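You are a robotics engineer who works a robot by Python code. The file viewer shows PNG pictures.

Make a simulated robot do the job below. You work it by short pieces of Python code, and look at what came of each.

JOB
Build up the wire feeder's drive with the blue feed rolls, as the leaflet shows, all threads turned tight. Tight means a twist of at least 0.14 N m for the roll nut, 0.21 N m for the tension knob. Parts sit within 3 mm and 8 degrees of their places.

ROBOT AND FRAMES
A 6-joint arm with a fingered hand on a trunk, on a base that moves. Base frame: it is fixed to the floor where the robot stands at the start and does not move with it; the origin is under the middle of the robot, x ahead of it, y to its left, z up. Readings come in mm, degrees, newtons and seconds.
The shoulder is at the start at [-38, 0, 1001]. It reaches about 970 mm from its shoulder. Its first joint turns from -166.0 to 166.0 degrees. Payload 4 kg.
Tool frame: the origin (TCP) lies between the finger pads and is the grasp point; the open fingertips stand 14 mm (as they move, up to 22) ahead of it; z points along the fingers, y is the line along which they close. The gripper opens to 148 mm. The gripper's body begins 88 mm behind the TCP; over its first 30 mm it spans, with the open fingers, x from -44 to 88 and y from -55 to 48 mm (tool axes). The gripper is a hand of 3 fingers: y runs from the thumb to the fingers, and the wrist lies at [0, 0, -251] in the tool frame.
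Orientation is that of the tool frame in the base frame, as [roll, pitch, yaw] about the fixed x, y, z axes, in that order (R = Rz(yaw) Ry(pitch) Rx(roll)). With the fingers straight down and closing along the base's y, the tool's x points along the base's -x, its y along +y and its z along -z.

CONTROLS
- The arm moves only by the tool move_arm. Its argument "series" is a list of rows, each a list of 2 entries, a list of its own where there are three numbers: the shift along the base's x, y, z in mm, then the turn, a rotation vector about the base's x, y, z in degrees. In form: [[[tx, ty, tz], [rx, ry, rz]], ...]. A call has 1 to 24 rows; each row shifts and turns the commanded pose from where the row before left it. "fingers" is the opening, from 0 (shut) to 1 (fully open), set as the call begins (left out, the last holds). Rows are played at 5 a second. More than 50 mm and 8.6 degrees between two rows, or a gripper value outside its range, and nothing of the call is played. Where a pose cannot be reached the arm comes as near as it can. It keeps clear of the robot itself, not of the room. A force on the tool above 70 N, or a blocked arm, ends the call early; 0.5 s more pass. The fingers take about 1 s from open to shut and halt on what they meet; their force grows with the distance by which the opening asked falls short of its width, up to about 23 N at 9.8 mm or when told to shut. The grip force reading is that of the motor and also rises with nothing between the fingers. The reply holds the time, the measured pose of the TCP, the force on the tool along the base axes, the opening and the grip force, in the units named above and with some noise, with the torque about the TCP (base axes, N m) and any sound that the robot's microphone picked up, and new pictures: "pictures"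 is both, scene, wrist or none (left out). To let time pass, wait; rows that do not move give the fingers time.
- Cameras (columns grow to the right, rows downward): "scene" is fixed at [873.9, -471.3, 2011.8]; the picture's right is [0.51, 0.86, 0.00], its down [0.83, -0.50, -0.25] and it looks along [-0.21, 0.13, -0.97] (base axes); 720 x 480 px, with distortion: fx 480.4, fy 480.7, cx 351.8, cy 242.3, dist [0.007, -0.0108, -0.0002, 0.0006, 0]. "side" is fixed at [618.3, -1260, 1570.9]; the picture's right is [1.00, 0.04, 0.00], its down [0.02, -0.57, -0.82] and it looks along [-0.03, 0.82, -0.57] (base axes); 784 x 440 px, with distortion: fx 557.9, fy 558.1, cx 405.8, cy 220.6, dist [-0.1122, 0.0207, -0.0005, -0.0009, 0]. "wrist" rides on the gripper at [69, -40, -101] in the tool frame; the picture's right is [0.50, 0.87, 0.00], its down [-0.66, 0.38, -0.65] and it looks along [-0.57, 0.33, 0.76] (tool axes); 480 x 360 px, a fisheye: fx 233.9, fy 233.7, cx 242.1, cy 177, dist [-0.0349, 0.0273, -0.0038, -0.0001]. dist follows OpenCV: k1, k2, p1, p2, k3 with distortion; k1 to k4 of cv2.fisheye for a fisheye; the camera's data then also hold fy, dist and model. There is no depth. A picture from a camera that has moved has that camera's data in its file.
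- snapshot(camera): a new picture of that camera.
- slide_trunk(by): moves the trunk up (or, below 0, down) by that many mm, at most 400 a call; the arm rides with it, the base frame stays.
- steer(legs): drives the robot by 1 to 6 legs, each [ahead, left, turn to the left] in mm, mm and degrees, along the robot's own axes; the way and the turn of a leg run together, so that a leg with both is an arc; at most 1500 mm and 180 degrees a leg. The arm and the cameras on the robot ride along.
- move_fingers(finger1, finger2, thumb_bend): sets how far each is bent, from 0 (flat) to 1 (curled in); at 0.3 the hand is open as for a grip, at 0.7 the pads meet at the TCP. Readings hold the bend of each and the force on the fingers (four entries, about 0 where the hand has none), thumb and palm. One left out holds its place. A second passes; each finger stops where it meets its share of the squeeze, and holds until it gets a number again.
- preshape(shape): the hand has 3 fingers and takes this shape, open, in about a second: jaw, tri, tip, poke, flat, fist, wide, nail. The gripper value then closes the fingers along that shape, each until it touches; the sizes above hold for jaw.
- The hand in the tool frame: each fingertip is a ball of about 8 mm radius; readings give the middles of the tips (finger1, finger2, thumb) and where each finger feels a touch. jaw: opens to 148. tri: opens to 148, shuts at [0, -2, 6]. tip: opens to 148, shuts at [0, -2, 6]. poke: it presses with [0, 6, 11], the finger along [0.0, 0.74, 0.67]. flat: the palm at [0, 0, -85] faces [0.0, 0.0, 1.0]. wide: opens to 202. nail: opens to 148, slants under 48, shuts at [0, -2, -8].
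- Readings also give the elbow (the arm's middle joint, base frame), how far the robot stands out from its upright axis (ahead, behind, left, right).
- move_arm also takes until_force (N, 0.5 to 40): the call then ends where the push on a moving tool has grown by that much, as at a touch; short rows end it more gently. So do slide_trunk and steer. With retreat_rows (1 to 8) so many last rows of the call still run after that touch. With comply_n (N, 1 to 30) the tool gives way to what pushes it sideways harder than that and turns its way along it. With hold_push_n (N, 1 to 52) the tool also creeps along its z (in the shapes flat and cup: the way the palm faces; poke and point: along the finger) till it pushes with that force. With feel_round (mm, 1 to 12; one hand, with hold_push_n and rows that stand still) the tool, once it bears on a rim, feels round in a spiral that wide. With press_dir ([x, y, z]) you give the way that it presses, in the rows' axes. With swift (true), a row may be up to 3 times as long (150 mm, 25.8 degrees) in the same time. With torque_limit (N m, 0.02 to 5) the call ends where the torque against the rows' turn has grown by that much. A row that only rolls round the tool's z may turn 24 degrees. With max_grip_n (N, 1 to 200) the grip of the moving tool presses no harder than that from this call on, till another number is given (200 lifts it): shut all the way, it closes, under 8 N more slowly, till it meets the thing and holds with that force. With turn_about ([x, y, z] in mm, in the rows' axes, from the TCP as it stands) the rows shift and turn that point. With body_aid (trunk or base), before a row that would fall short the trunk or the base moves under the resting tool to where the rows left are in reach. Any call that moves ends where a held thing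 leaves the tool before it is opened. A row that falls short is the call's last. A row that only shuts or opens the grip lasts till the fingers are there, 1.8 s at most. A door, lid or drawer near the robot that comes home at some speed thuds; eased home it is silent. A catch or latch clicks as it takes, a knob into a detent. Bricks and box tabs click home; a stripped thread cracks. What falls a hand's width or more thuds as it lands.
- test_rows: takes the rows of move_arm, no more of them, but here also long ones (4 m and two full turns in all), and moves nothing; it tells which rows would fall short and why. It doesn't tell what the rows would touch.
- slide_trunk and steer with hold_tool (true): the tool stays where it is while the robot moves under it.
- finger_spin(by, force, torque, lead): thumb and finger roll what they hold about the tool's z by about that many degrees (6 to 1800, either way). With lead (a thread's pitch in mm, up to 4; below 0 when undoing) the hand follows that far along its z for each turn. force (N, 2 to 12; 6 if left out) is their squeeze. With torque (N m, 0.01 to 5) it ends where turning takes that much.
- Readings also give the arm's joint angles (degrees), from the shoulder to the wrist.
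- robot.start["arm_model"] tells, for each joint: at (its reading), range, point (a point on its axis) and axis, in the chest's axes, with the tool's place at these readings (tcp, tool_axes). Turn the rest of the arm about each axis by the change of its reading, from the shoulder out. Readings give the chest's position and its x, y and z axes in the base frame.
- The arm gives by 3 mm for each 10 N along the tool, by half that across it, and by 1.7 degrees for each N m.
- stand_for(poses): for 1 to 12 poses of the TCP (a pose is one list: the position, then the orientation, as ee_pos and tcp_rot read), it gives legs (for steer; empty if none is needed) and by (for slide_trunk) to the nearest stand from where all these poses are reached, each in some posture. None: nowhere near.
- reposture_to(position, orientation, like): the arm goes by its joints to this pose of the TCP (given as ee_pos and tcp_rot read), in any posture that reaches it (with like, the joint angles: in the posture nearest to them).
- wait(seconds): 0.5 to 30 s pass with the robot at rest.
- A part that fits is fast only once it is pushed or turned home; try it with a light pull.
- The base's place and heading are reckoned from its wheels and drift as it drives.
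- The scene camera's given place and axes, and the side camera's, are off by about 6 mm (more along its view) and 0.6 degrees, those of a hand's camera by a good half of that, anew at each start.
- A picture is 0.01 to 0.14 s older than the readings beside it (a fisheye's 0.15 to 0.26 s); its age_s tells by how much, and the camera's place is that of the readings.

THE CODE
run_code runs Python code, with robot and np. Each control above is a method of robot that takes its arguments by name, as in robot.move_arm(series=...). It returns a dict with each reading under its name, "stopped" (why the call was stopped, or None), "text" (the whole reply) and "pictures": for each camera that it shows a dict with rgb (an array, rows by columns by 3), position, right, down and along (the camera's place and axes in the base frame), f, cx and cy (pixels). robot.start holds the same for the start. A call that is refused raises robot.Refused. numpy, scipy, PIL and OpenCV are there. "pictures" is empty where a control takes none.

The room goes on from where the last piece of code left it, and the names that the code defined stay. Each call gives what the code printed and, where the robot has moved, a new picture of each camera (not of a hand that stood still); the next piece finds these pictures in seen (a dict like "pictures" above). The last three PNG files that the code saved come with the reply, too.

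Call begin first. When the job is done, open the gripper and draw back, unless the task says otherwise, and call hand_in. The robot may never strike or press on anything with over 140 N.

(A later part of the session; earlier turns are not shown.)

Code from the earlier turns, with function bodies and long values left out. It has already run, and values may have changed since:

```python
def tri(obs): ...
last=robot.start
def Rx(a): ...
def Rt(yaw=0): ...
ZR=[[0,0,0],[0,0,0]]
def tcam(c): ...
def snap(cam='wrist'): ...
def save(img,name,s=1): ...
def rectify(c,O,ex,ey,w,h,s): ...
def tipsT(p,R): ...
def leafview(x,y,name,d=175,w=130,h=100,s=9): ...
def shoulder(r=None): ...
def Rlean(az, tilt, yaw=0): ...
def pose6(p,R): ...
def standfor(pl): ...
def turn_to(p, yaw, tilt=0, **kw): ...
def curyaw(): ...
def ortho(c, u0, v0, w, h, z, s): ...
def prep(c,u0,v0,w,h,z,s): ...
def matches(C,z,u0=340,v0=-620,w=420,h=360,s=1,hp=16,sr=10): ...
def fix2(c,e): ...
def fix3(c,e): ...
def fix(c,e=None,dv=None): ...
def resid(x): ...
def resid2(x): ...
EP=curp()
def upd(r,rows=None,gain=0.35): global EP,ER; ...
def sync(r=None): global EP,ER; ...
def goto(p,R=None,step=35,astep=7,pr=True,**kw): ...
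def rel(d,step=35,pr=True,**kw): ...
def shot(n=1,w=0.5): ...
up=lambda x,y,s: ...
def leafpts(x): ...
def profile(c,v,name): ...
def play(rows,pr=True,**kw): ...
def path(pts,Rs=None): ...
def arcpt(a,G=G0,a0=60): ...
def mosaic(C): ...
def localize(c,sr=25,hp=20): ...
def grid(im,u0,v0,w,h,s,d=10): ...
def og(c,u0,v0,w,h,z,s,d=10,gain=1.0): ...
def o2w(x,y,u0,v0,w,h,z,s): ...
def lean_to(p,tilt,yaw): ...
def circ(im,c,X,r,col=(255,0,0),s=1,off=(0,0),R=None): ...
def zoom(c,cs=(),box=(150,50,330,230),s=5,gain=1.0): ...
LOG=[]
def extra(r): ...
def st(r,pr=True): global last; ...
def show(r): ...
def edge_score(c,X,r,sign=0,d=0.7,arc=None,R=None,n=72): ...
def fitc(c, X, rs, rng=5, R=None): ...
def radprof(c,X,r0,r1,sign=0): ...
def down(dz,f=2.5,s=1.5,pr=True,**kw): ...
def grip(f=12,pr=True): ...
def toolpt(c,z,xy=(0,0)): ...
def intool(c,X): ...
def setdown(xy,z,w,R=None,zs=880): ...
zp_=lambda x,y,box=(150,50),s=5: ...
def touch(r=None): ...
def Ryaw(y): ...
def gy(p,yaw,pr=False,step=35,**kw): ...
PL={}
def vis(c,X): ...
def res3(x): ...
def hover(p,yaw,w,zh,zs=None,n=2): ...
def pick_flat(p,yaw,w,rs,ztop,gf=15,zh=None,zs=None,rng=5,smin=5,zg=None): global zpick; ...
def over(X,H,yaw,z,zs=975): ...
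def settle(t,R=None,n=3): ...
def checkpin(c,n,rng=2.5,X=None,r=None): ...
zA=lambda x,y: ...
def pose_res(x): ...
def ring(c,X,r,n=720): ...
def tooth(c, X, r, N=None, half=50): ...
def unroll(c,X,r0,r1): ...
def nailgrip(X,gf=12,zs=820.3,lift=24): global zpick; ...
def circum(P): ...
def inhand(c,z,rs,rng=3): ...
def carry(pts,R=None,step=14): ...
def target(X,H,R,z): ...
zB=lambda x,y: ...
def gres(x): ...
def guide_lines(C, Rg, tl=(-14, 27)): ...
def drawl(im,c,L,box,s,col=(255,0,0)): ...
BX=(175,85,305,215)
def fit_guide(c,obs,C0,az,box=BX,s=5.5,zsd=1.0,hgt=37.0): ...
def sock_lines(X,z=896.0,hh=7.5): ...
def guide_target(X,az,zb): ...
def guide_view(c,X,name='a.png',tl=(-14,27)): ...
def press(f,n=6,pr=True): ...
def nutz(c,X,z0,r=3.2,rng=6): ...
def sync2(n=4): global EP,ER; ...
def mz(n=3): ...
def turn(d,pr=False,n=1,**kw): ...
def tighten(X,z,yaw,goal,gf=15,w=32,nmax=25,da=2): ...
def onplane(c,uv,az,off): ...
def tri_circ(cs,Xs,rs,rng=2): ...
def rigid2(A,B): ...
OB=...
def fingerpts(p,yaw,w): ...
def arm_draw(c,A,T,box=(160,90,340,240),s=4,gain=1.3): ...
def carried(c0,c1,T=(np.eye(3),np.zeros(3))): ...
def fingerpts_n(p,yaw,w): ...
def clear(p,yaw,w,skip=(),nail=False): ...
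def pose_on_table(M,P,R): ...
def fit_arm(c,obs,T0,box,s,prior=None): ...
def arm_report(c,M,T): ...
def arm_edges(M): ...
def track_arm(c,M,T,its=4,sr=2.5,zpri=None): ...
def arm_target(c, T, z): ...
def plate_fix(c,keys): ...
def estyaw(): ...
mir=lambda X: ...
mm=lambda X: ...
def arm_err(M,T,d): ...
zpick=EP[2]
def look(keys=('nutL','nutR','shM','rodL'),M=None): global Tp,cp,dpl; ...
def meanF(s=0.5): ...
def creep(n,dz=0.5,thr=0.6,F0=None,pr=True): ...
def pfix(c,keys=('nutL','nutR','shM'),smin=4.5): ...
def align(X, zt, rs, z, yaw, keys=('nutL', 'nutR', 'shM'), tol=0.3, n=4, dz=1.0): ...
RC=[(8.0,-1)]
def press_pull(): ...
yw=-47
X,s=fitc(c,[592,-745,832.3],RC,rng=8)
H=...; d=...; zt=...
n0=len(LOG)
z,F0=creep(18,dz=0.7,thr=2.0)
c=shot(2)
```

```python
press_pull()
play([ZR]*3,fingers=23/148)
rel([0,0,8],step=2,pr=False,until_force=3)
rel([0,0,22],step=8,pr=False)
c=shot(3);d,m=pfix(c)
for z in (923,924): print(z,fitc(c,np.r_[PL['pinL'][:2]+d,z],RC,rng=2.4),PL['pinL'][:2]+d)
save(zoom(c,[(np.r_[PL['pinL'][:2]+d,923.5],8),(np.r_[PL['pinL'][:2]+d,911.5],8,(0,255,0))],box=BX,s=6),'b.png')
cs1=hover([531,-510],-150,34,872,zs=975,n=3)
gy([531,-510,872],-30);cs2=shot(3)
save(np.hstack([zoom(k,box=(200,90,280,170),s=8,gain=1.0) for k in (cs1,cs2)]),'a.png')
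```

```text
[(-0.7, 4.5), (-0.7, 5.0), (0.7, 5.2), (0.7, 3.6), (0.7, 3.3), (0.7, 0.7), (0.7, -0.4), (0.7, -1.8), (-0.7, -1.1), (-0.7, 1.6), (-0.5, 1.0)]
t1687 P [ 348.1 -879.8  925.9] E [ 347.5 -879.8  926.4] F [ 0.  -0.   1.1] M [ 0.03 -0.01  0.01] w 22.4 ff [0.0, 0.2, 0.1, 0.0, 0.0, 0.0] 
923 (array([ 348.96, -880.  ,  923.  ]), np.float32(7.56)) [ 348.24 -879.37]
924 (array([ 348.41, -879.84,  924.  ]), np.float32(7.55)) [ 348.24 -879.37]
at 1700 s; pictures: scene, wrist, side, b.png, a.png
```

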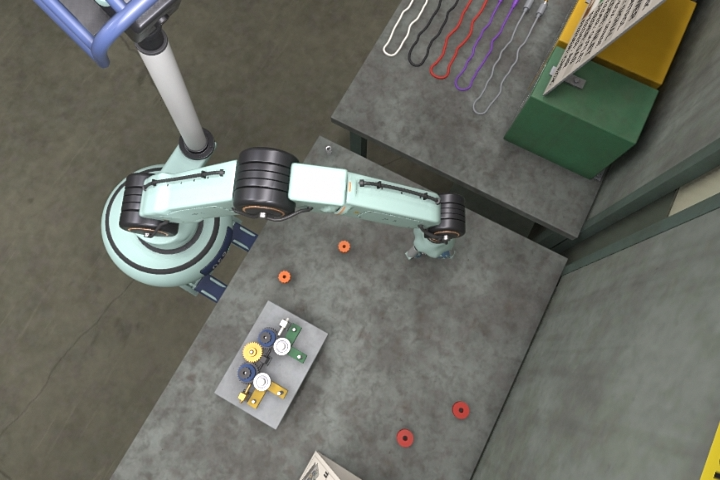

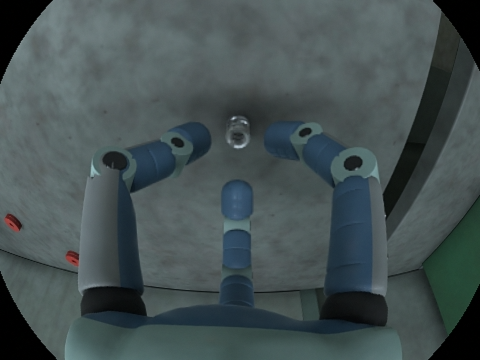

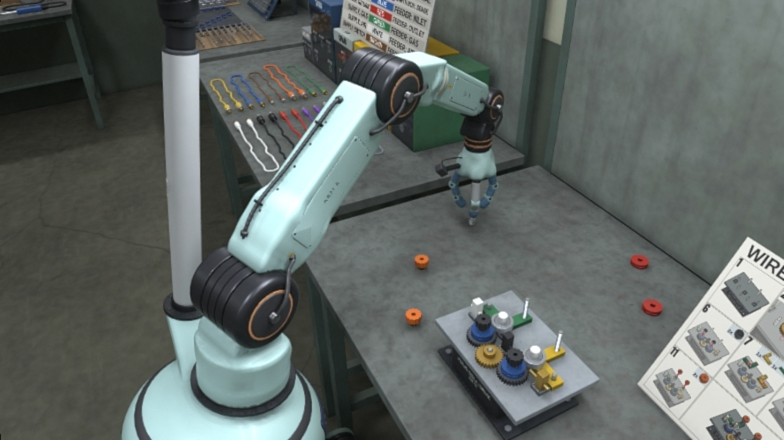

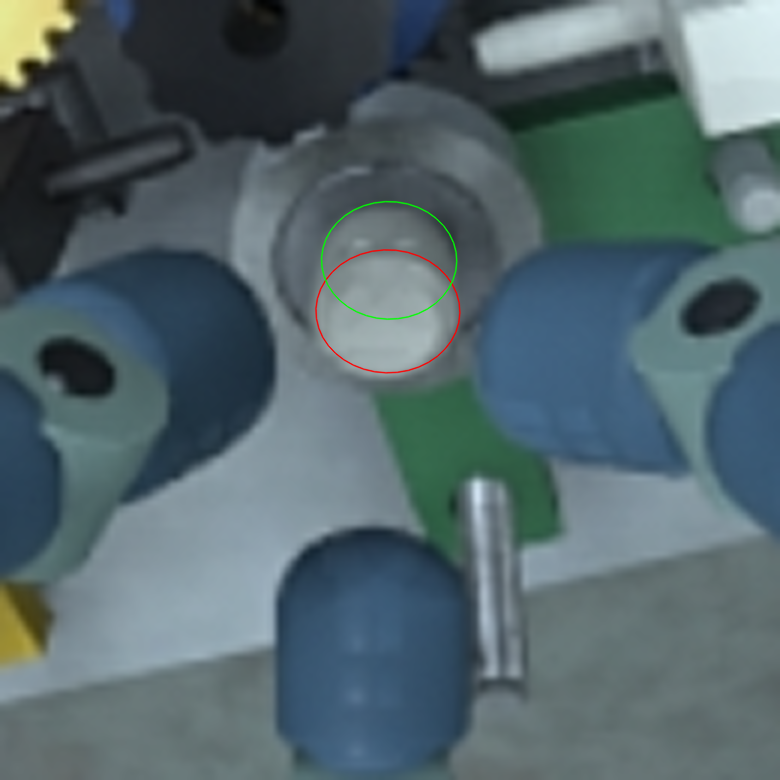

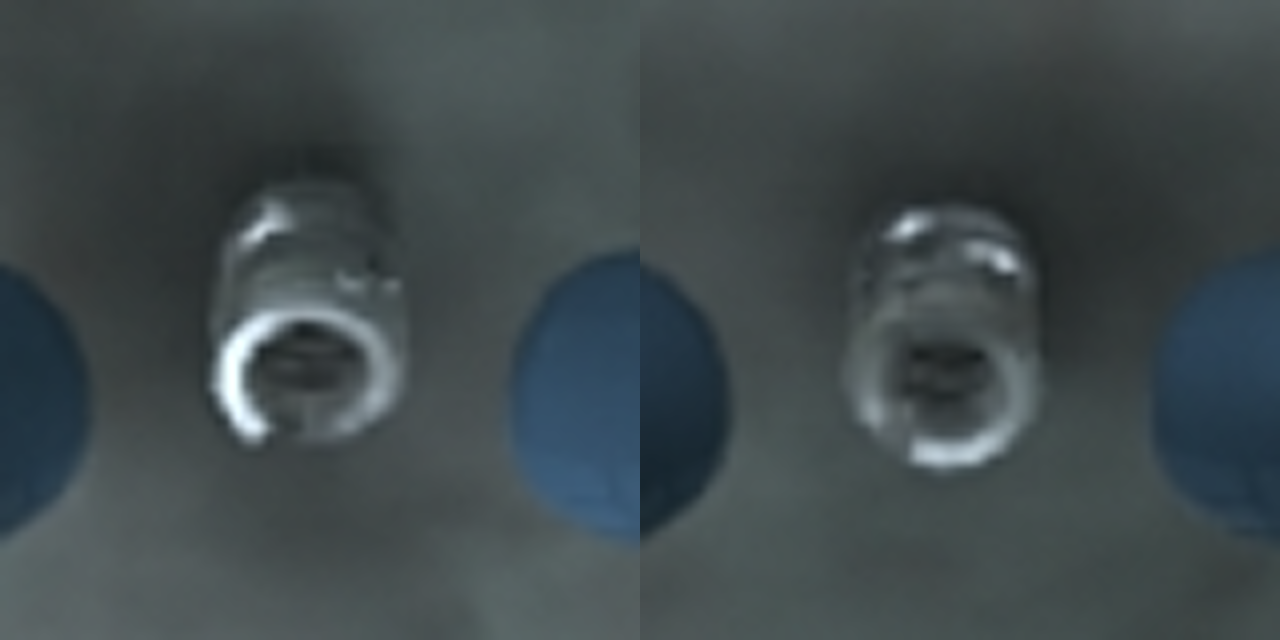

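```python
Xs,e=tri([(cs1,zp_(308,372,(200,90),8)),(cs2,zp_(303,392,(200,90),8))]);print(Xs,e,radprof(cs1,Xs,3,10),radprof(cs2,Xs,3,10))
for nm in 'LR': OB['cap'+nm]=(PL['pin'+nm],8,926)
print([(yaw,clear(np.r_[PL['rodR'][:2],921],yaw,24,skip=('rodR',))[0]) for yaw in (-60,-30,0)])
yw=-30
goto([Xs[0],Xs[1]-0.4,858],Rt(yw),step=6,pr=False,fingers=27/148)
goto([Xs[0],Xs[1]-0.4,841],step=3,until_force=3)
zpick=EP[2]
grip(7.5);print(touch())
rel([0,0,28],step=7,pr=False)
c=shot(4);print(touch(),last['finger forces'],circum(last['fingertips']))
RS=[(4.7,1),(7.7,-1)]
H,Xh=inhand(c,zpick-Xs[2],RS)
save(np.hstack([zoom(cs2,[(Xs,4.7),(Xs,7.7),(np.r_[Xs[:2],821],7.7,(0,255,0))],box=(200,100,280,190),s=8,gain=1.5),zoom(c,[(Xh,4.7),(Xh,7.7),(Xh-[0,0,Xs[2]-821],7.7,(0,255,0))],box=(200,110,280,200),s=8,gain=1.5)]),'a.png')
```

```text
[ 531.57 -509.55  841.  ] [0.1, 0.1] [(np.float64(5.0), np.float32(8.9)), (np.float64(6.9), np.float32(7.6)), (np.float64(7.3), np.float32(7.9))] [(np.float64(5.0), np.float32(6.6)), (np.float64(7.4), np.float32(6.1))]
[(-60, (5.0, 'prR')), (-30, (14.6, 'prR')), (0, (5.3, 'prR'))]
t1702 P [ 531.2 -510.2  842.9] E [ 531.5 -510.   841.7] F [-0.5  0.1 -0.4] M [ 0.02 -0.01  0.03] w 24.9 ff [0.0, 0.1, 0.0, 0.0, 0.1, 0.0] 
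grip w 12.5 g 7.2 ff [6.6, 7.4, 0.1, 0.0, 6.6, 0.0] tips [[12.1, 7.1, 5.9], [-13.2, 6.8, 6.7], [-0.2, -13.5, 5.4]] F [ 0.1 -0.   0.1]
['touch: [[6.7, 5.0, 6.3], [-7.2, 3.4, 6.3], [-0.7, -7.7, 6.3]]']
['touch: [[5.8, 5.5, 5.9], [-8.0, 5.0, 6.3], [-2.1, -7.0, 6.2]]'] [6.5, 7.9, 0.0, 0.0, 6.3, 0.0] (array([-0.48,  1.12]), np.float64(13.92772845064183))
in hand [-2.46  1.88  0.67] score 10.0 tips centre [-0.48  1.12] 13.92772845064183
at 1706 s; pictures: scene, wrist, side, a.png
```

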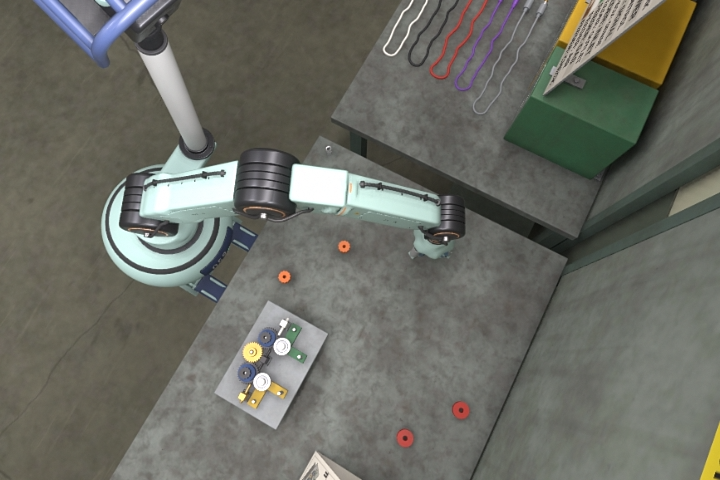

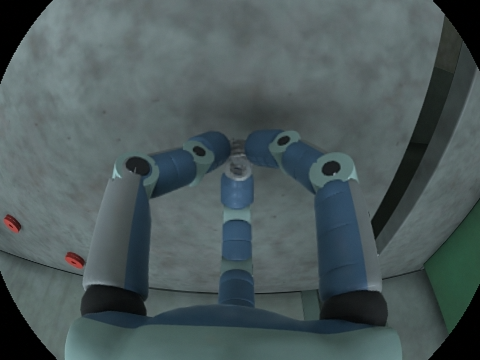

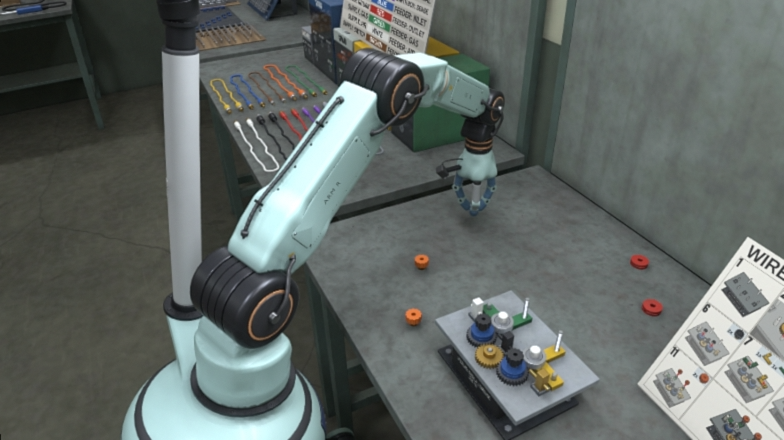

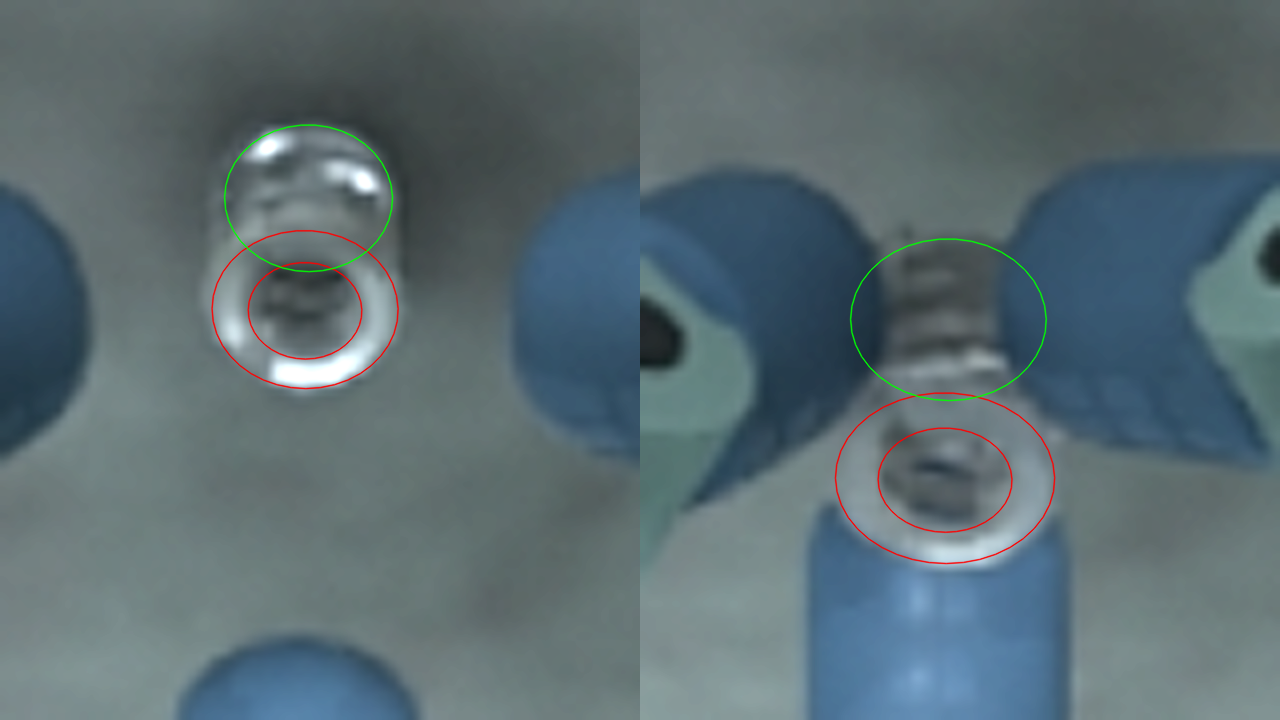

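```python
zt=-1.7;H,Xh=inhand(c,zt,RS)
t=target(PL['rodR'],H,Rt(yw),980)
ok=carry([[EP[0],EP[1],985],[t[0],t[1],985],t],Rt(yw),step=18)
c=shot(4);print(touch(),last['finger forces'])
H,Xh=inhand(c,zt,RS);d,m=pfix(c)
im1=zoom(c,[(Xh,7.7),(Xh,4.7),(PL['rodR']+np.r_[d,0],3,(0,255,0))],box=BX,s=5,gain=1.2)
c,e=align(PL['rodR'],zt,RS,964,yw,tol=0.45,n=3)
goto([EP[0],EP[1],963],pr=False)
z,F0=creep(10,dz=0.7,thr=0.9);print(EP,touch())
c=shot(2);save(np.hstack([im1,zoom(c,[(PL['rodR'],3,(0,255,0))],box=BX,s=5,gain=1.2)]),'a.png')
```

```text
in hand [-0.74  0.98 -1.7 ] score 10.1 tips centre [-0.48  1.12] 13.92772845064183
['touch: [[6.7, 6.1, 6.1], [-7.5, 3.6, 6.5], [-2.6, -6.3, 6.6]]'] [5.7, 7.7, 0.0, 0.1, 5.7, 0.0]
in hand [-0.85  0.78 -1.7 ] score 9.9 tips centre [-0.55  0.87] 13.975380149525794
0 z 965.8 d [0.8  0.55] 1 hand [-0.86  0.6  -1.7 ] 10.1 err [1.29 0.95]
1 z 965.1 d [0.25 0.8 ] 1 hand [-0.8   0.56 -1.7 ] 10.3 err [-0.4   0.01]
free [[-0.5, 0.0, 0.2], [0.1, 0.3, 0.1], [-0.2, -0.4, 0.2], [0.0, -0.2, -0.2], [-0.4, -0.3, 0.3], [-0.7, -0.6, 0.0], [-0.4, -0.3, 0.1], [-0.5, -0.1, -0.0], [-0.5, -0.7, -0.3], [-0.4, -0.1, 0.2]]
[ 395.94 -965.5   955.76] ['touch: [[6.4, 6.2, 5.9], [-8.3, 3.9, 6.6], [-1.7, -6.6, 5.9]]']
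at 1730 s; pictures: scene, wrist, side, a.png
```

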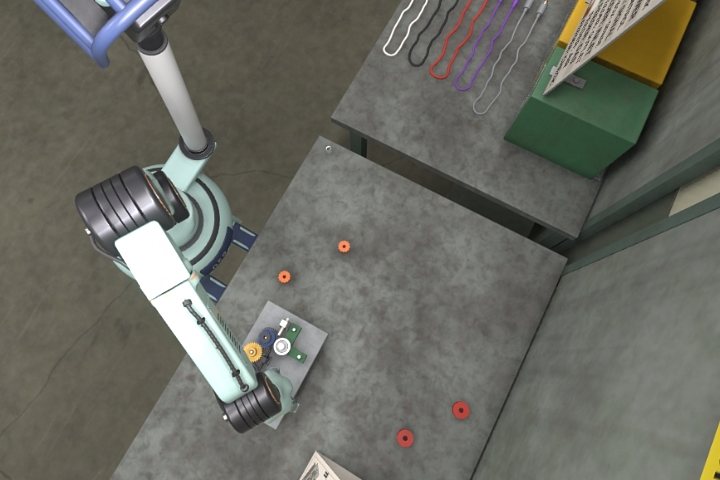

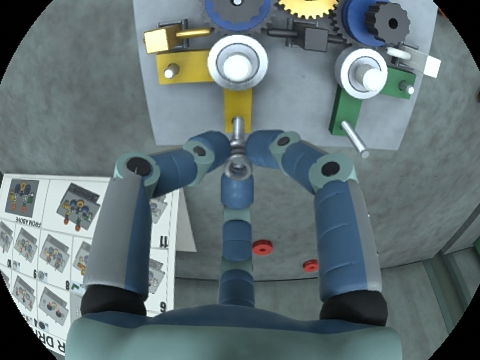

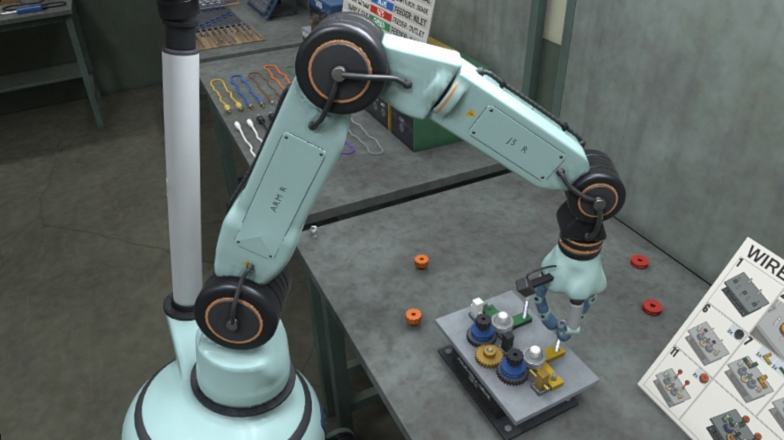

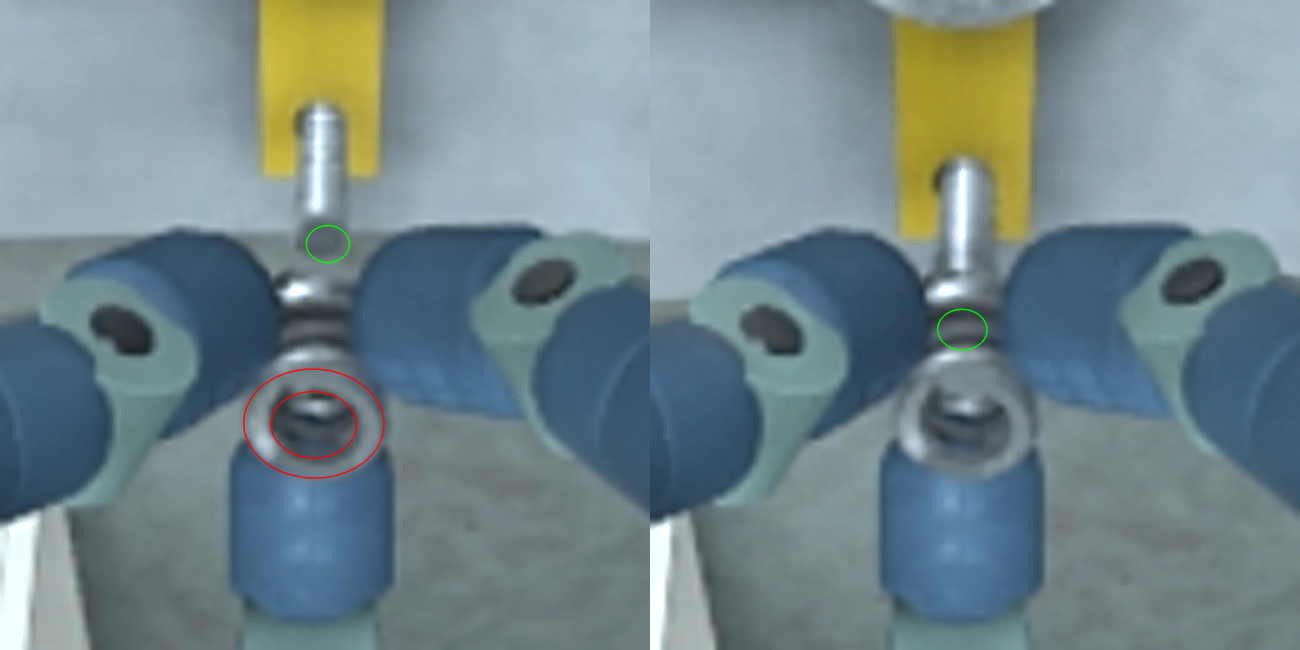

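```python
r=play([[[0,0,-1.6],[0,0,0]]]*24,until_force=2.5,comply_n=1.5)
print(touch())
if EP[2]<922.5:
    play([ZR]*3,fingers=25/148,pr=False)
    rel([0,0,45],step=8,pr=False,until_force=3)
    c=shot(3)
    save(zoom(c,[(np.r_[PL['rodR'][:2],921],7.7),(PL['rodR'],3,(0,255,0))],box=BX,s=6,gain=1.2),'b.png')
    goto([EP[0],EP[1],985],pr=False)
    gy([330,-650,985],-30,fingers=34/148)
    cs1=hover([186,-392],-30,34,872,zs=985,n=3);print(last['joint angles'],last['stands out'])
    X,s=fitc(cs1,[186,-392,842.7],RS,rng=8);print(X,s)
    save(zoom(cs1,[(X,4.7),(X,7.7)],box=BX,s=6,gain=1.2),'a.png')
```

```text
t1735 P [ 395.9 -964.7  920.6] E [ 395.9 -965.5  920.6] F [-0.3 -0.4  0.6] M [0.   0.   0.01] w 12.2 ff [6.8, 8.3, 0.0, 0.0, 7.4, 0.0] ["stopped in row 24: the force on the tool changed by as much as was asked; the commanded pose now lies on the row's line, as far along as the tool got"]
['touch: [[5.6, 4.8, 5.1], [-7.4, 3.4, 5.6], [-0.9, -8.0, 6.8]]']
[-60.8, 15.6, 0.0, 118.2, -14.1, 41.7, 11.6] [260.0, 313.0, 423.0, 260.0]
[ 183.35 -387.12  842.7 ] 16.15
at 1747 s; pictures: scene, wrist, side, b.png, a.png
```

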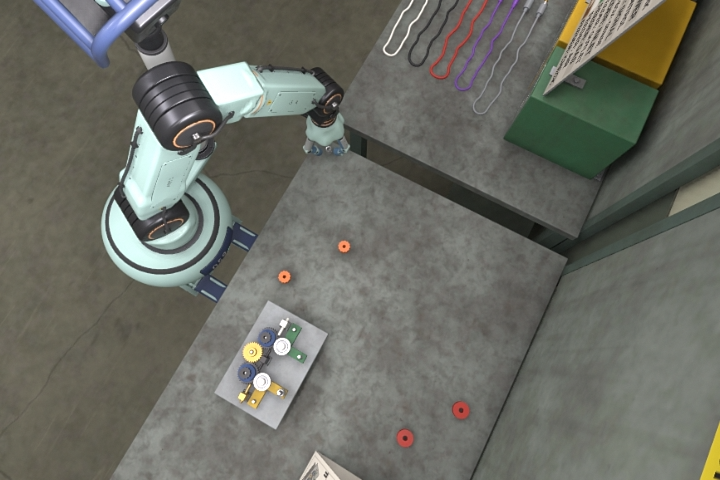

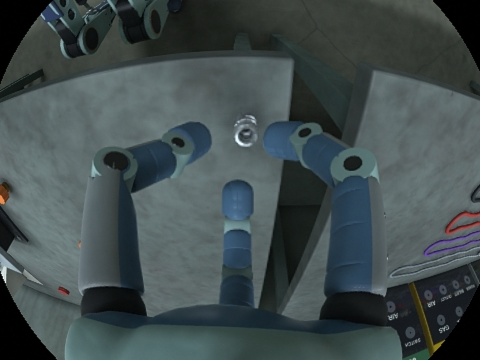

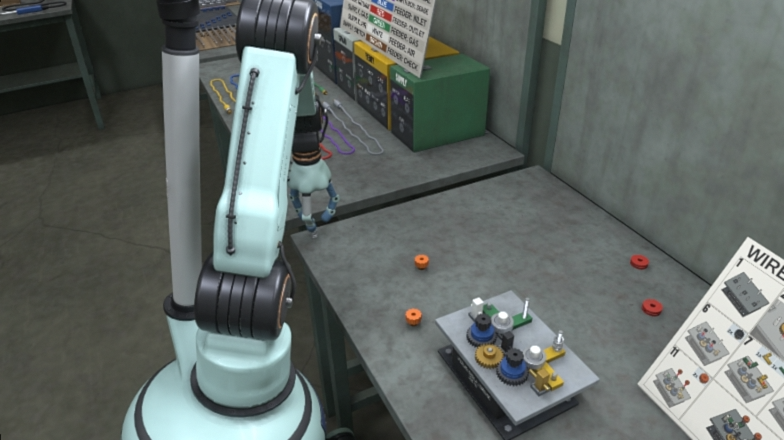

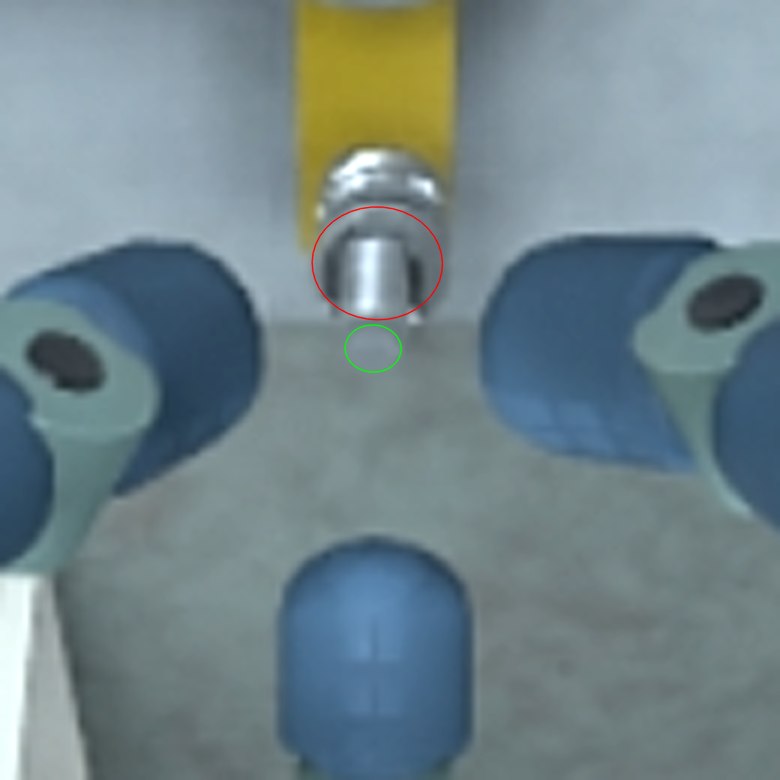

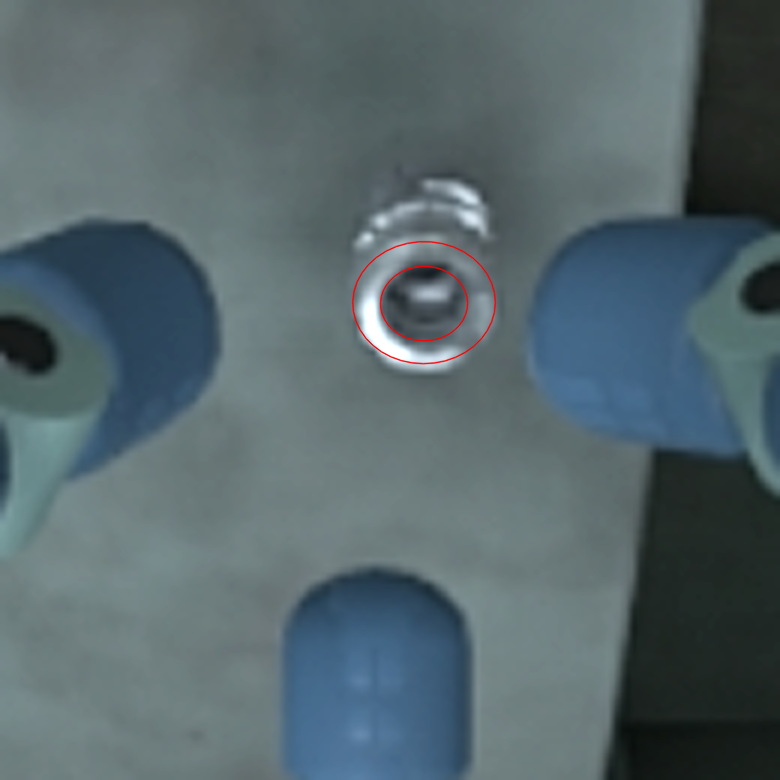

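```python
goto([X[0]+0.5,X[1]-0.5,862],Rt(yw),step=5,pr=False,fingers=28/148)
c=shot(3);X2,s=fitc(c,X,RS,rng=3);print(X2,s)
im1=zoom(c,[(X2,4.7),(X2,7.7)],box=(200,100,280,190),s=8,gain=1.3)
goto([X2[0]+0.3,X2[1]-0.5,841.3],step=3,until_force=3)
zpick=EP[2]
grip(7.5);print(touch())
rel([0,0,28],step=7,pr=False)
c=shot(4);print(touch(),last['finger forces'],circum(last['fingertips']))
zt=zpick-843.2;H,Xh=inhand(c,zt,RS)
save(np.hstack([im1,zoom(c,[(Xh,4.7),(Xh,7.7),(Xh-[0,0,22],7.7,(0,255,0))],box=(200,110,280,200),s=8,gain=1.3)]),'a.png')
```

```text
[ 183.68 -386.95  842.7 ] 14.99
t1750 P [ 183.5 -386.1  840.6] E [ 183.8 -387.   841.1] F [ 0.6 -0.1 -0.1] M [ 0.03 -0.03  0.01] w 26.8 ff [0.0, 0.0, 0.1, 0.0, 0.1, 0.1] 
grip w 12.2 g 5.3 ff [4.6, 5.7, 0.1, 0.0, 5.5, 0.1] tips [[13.4, 7.2, 4.5], [-11.8, 7.0, 6.5], [-0.8, -11.6, 6.6]] F [0.2 0.2 0. ]
['touch: [[7.6, 5.5, 4.6], [-7.3, 4.9, 5.9], [-0.5, -6.5, 5.5]]']
['touch: [[6.8, 5.6, 5.8], [-6.5, 5.4, 6.4], [-1.1, -5.5, 6.2]]'] [4.5, 5.3, 0.0, 0.0, 5.3, 0.0] (array([0.81, 1.91]), np.float64(13.602355257830133))
in hand [-0.06  1.68 -2.15] score 12.8 tips centre [0.81 1.91] 13.602355257830133
at 1754 s; pictures: scene, wrist, side, a.png
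```

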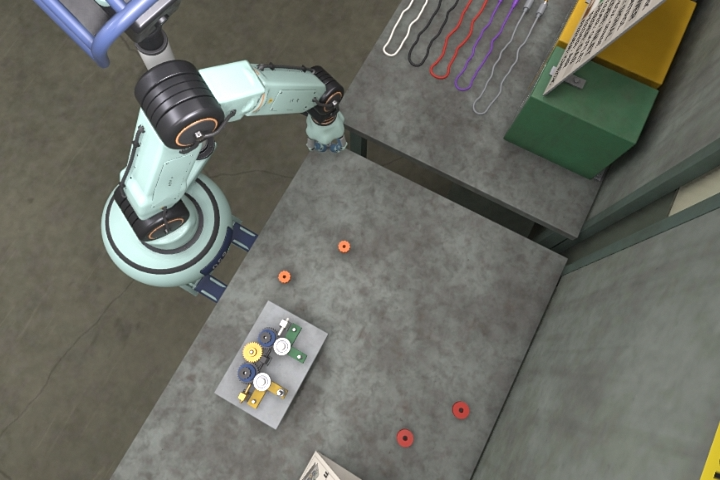

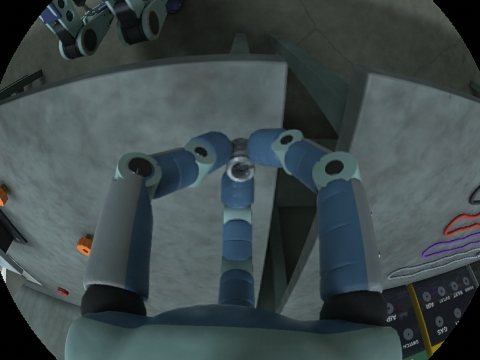

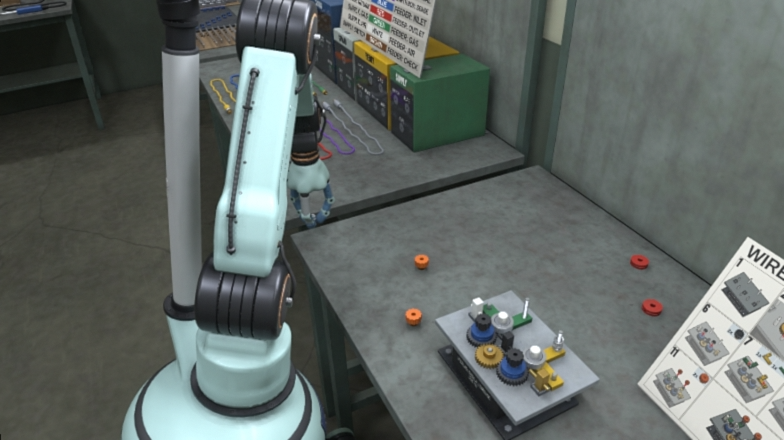

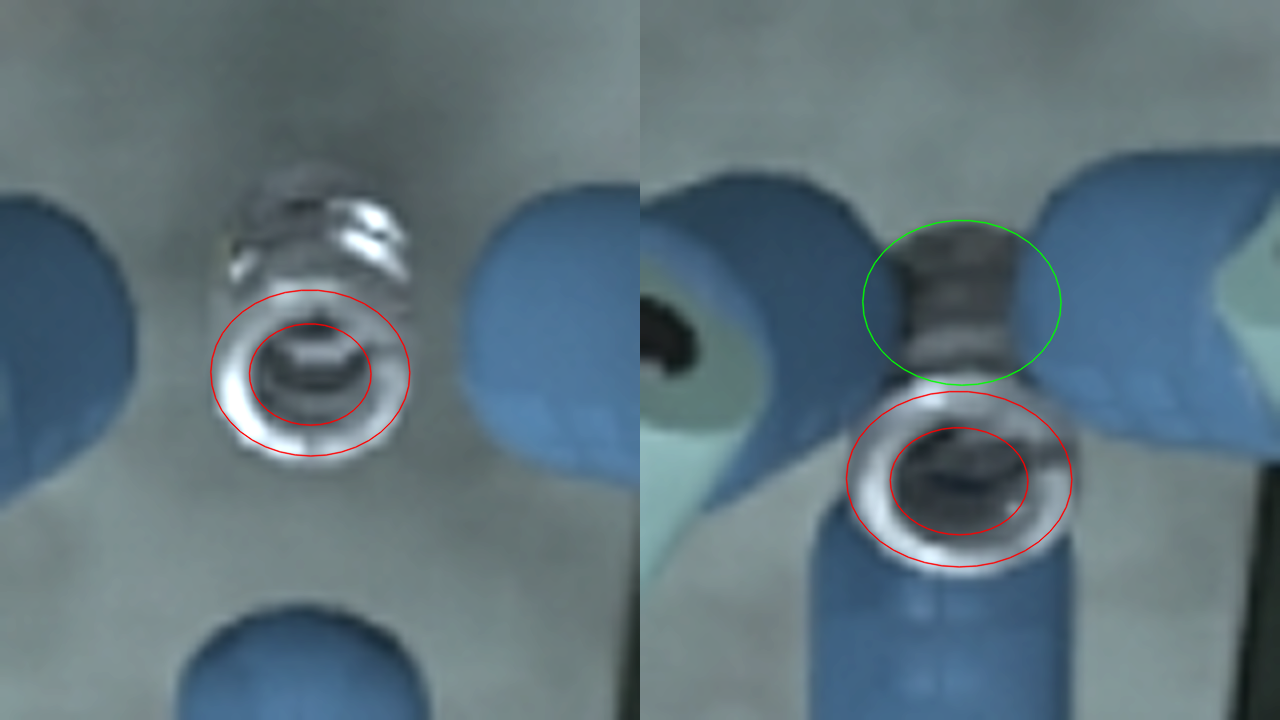

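```python
t=target(PL['rodL'],H,Rt(yw),980)
ok=carry([[EP[0]+20,EP[1]-30,900],[330,-600,985],[t[0],t[1],985],t],Rt(yw),step=18)
c=shot(4);print(touch(),last['finger forces'])
H,Xh=inhand(c,zt,RS);d=plate_fix(c,('nutL','nutR','shM','rodR','rodL'))
im1=zoom(c,[(Xh,7.7),(Xh,4.7),(PL['rodL']+np.r_[d,0],3,(0,255,0))],box=BX,s=5,gain=1.2)
c,e=align(PL['rodL'],zt,RS,963.5,yw,keys=('nutL','nutR','rodR'),tol=0.45,n=3)
goto([EP[0],EP[1],962.5],pr=False)
z,F0=creep(10,dz=0.7,thr=0.9);print(EP,touch())
if z is None:
    r=play([[[0,0,-1.6],[0,0,0]]]*24,until_force=2.5,comply_n=1.5)
c=shot(2);save(np.hstack([im1,zoom(c,[(PL['rodL'],3,(0,255,0))],box=BX,s=5,gain=1.2)]),'a.png')
```

```text
['touch: [[8.1, 5.7, 5.1], [-7.0, 4.0, 6.5], [0.5, -6.8, 6.3]]'] [6.1, 7.6, 0.0, 0.0, 6.1, 0.0]
in hand [ 0.35  1.1  -2.15] score 9.9 tips centre [0.81 1.91] 13.602355257830133
nutL [ 0.8  -1.05] 2.61
nutR [ 0.63 -1.77] 11.45
shM [-1.09  1.43] 5.0
rodR [ 0.72 -1.6 ] 8.45
rodL [-0.33 -1.27] 6.27
0 z 965.2 d [0.12 0.12] 2 hand [ 0.85  1.2  -2.15] 8.6 err [ 1.17 -0.86]
1 z 964.3 d [0.59 0.17] 2 hand [ 0.91  1.41 -2.15] 10.2 err [ 0.55 -0.27]
2 z 963.3 d [ 0.   -0.59] 2 hand [ 0.89  1.52 -2.15] 10.1 err [-0.52 -0.85]
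contact after 4.199999999999999 [[0.0, 0.6, 0.1], [-0.1, 0.3, -0.2], [-0.3, -0.3, 0.3], [-0.4, 0.5, 0.1], [-0.5, -0.5, 0.8], [-0.9, -0.7, 1.1]] [-1.23 -0.33  1.23]
[ 396.54 -880.85  957.95] ['touch: [[8.0, 5.7, 6.1], [-7.1, 4.1, 4.8], [-0.4, -6.5, 5.4]]']
at 1776 s; pictures: scene, wrist, side, a.png
```

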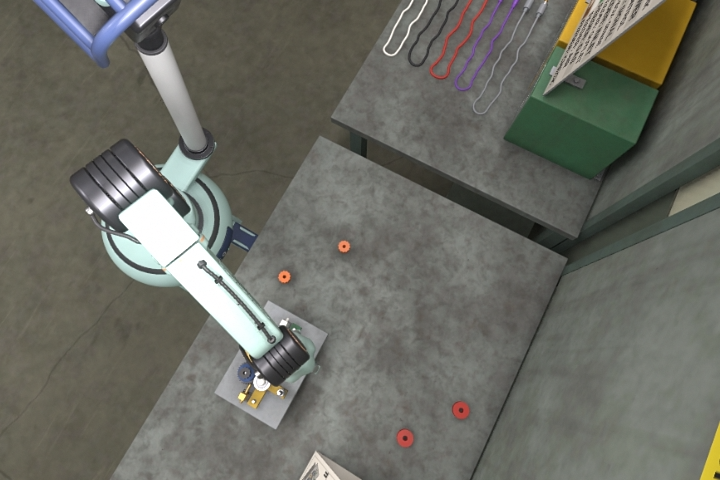

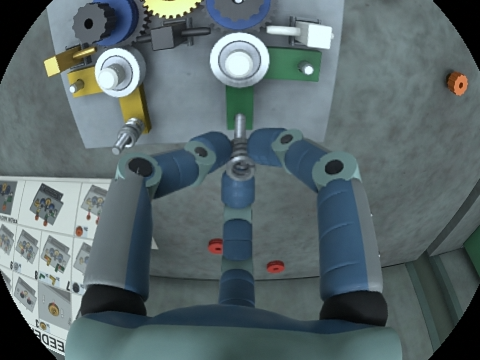

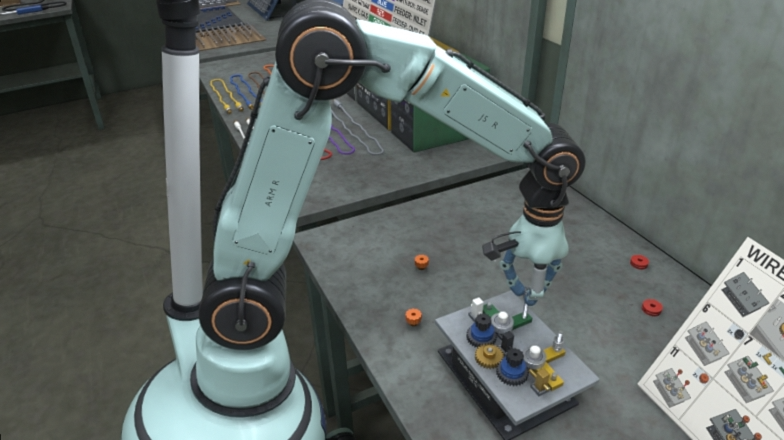

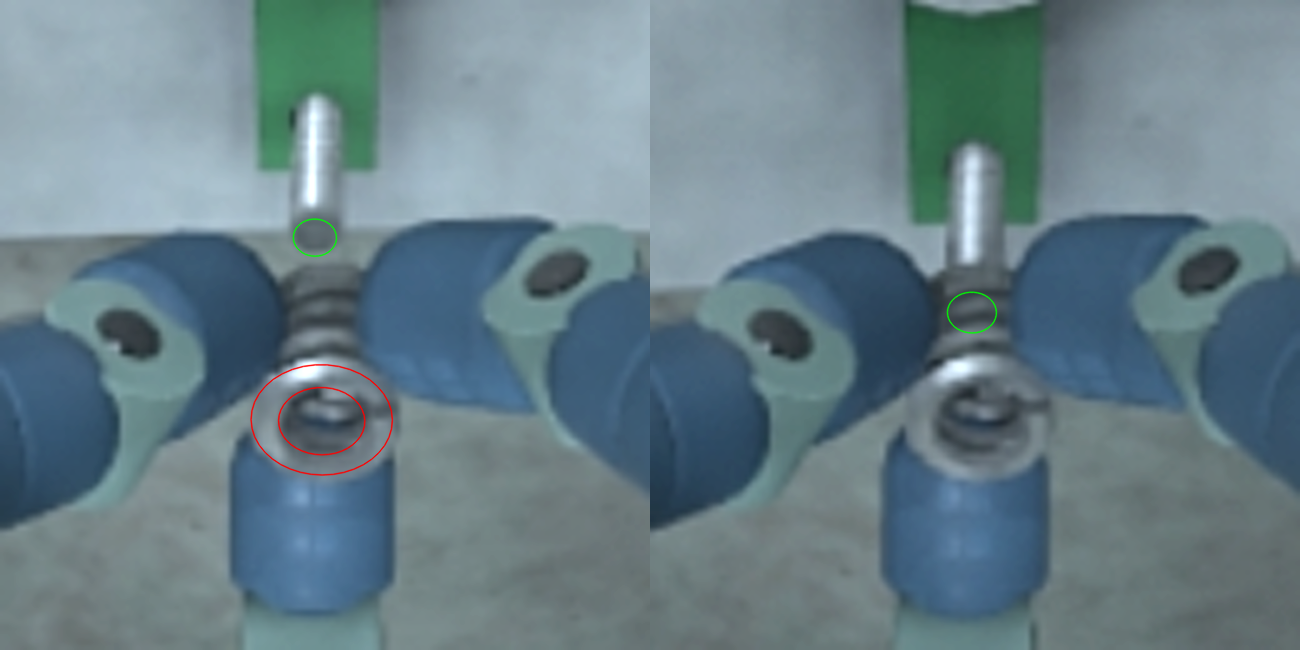

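```python
rel([-0.8,-0.4,0.3],pr=False);print(meanF()-F0)
z,F0=creep(6,dz=0.7,thr=1.2,F0=F0);print(EP,touch())
if z is None:
    r=play([[[0,0,-1.5],[0,0,0]]]*24,until_force=2.5,comply_n=1.5)
c=shot(2);save(zoom(c,[(PL['rodL'],3,(0,255,0))],box=(175,100,305,230),s=6,gain=1.2),'a.png')
```

```text
[-0.01  0.15  0.13]
free [[-0.0, 0.1, 0.0], [-0.2, -0.3, -0.2], [-0.4, -0.1, 0.2], [-0.3, 0.4, -0.2], [-0.2, 0.1, 0.2], [-0.2, 0.1, -0.1]]
[ 396.41 -882.07  954.79] ['touch: [[8.5, 6.1, 5.9], [-6.7, 5.2, 6.3], [0.4, -6.9, 6.3]]']
t1788 P [ 396.5 -881.6  920. ] E [ 396.4 -882.1  920. ] F [0.5 0.8 0.4] M [ 0.02 -0.    0.01] w 11.1 ff [6.5, 8.0, 0.0, 0.1, 7.1, 0.0] ["stopped in row 24: the force on the tool changed by as much as was asked; the commanded pose now lies on the row's line, as far along as the tool got"]
at 1788 s; pictures: scene, wrist, side, a.png
```

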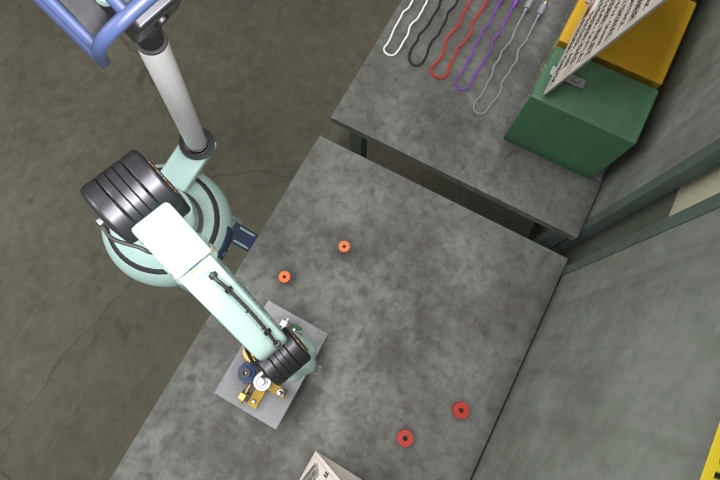

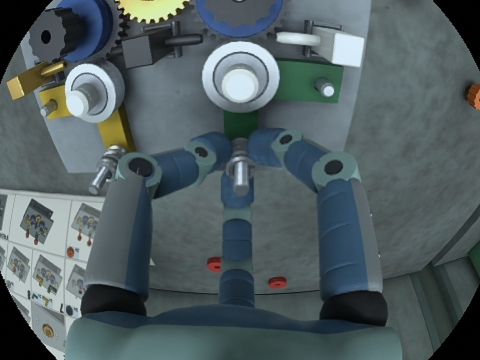

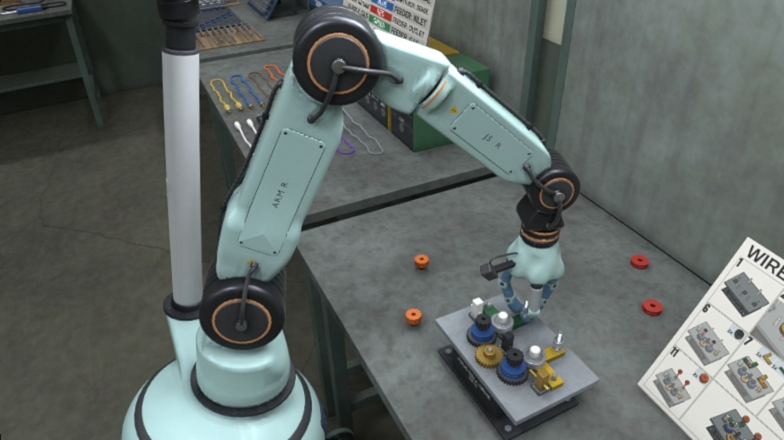

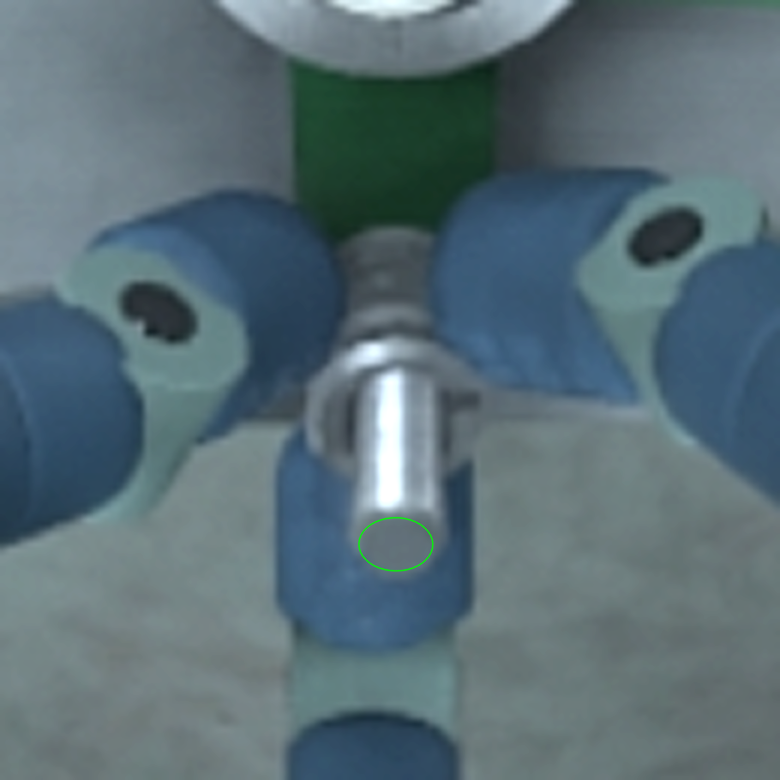

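```python
play([ZR]*3,fingers=25/148,pr=False)
rel([0,0,45],step=8,pr=False,until_force=3)
ck1=hover([346,-600],-150,42,872,zs=985,n=3)
gy([346,-600,872],-30);ck2=shot(3)
save(np.hstack([zoom(k,box=(195,90,285,180),s=7,gain=1.0) for k in (ck1,ck2)]),'a.png')
```

```text
at 1803 s; pictures: scene, wrist, side, a.png
```

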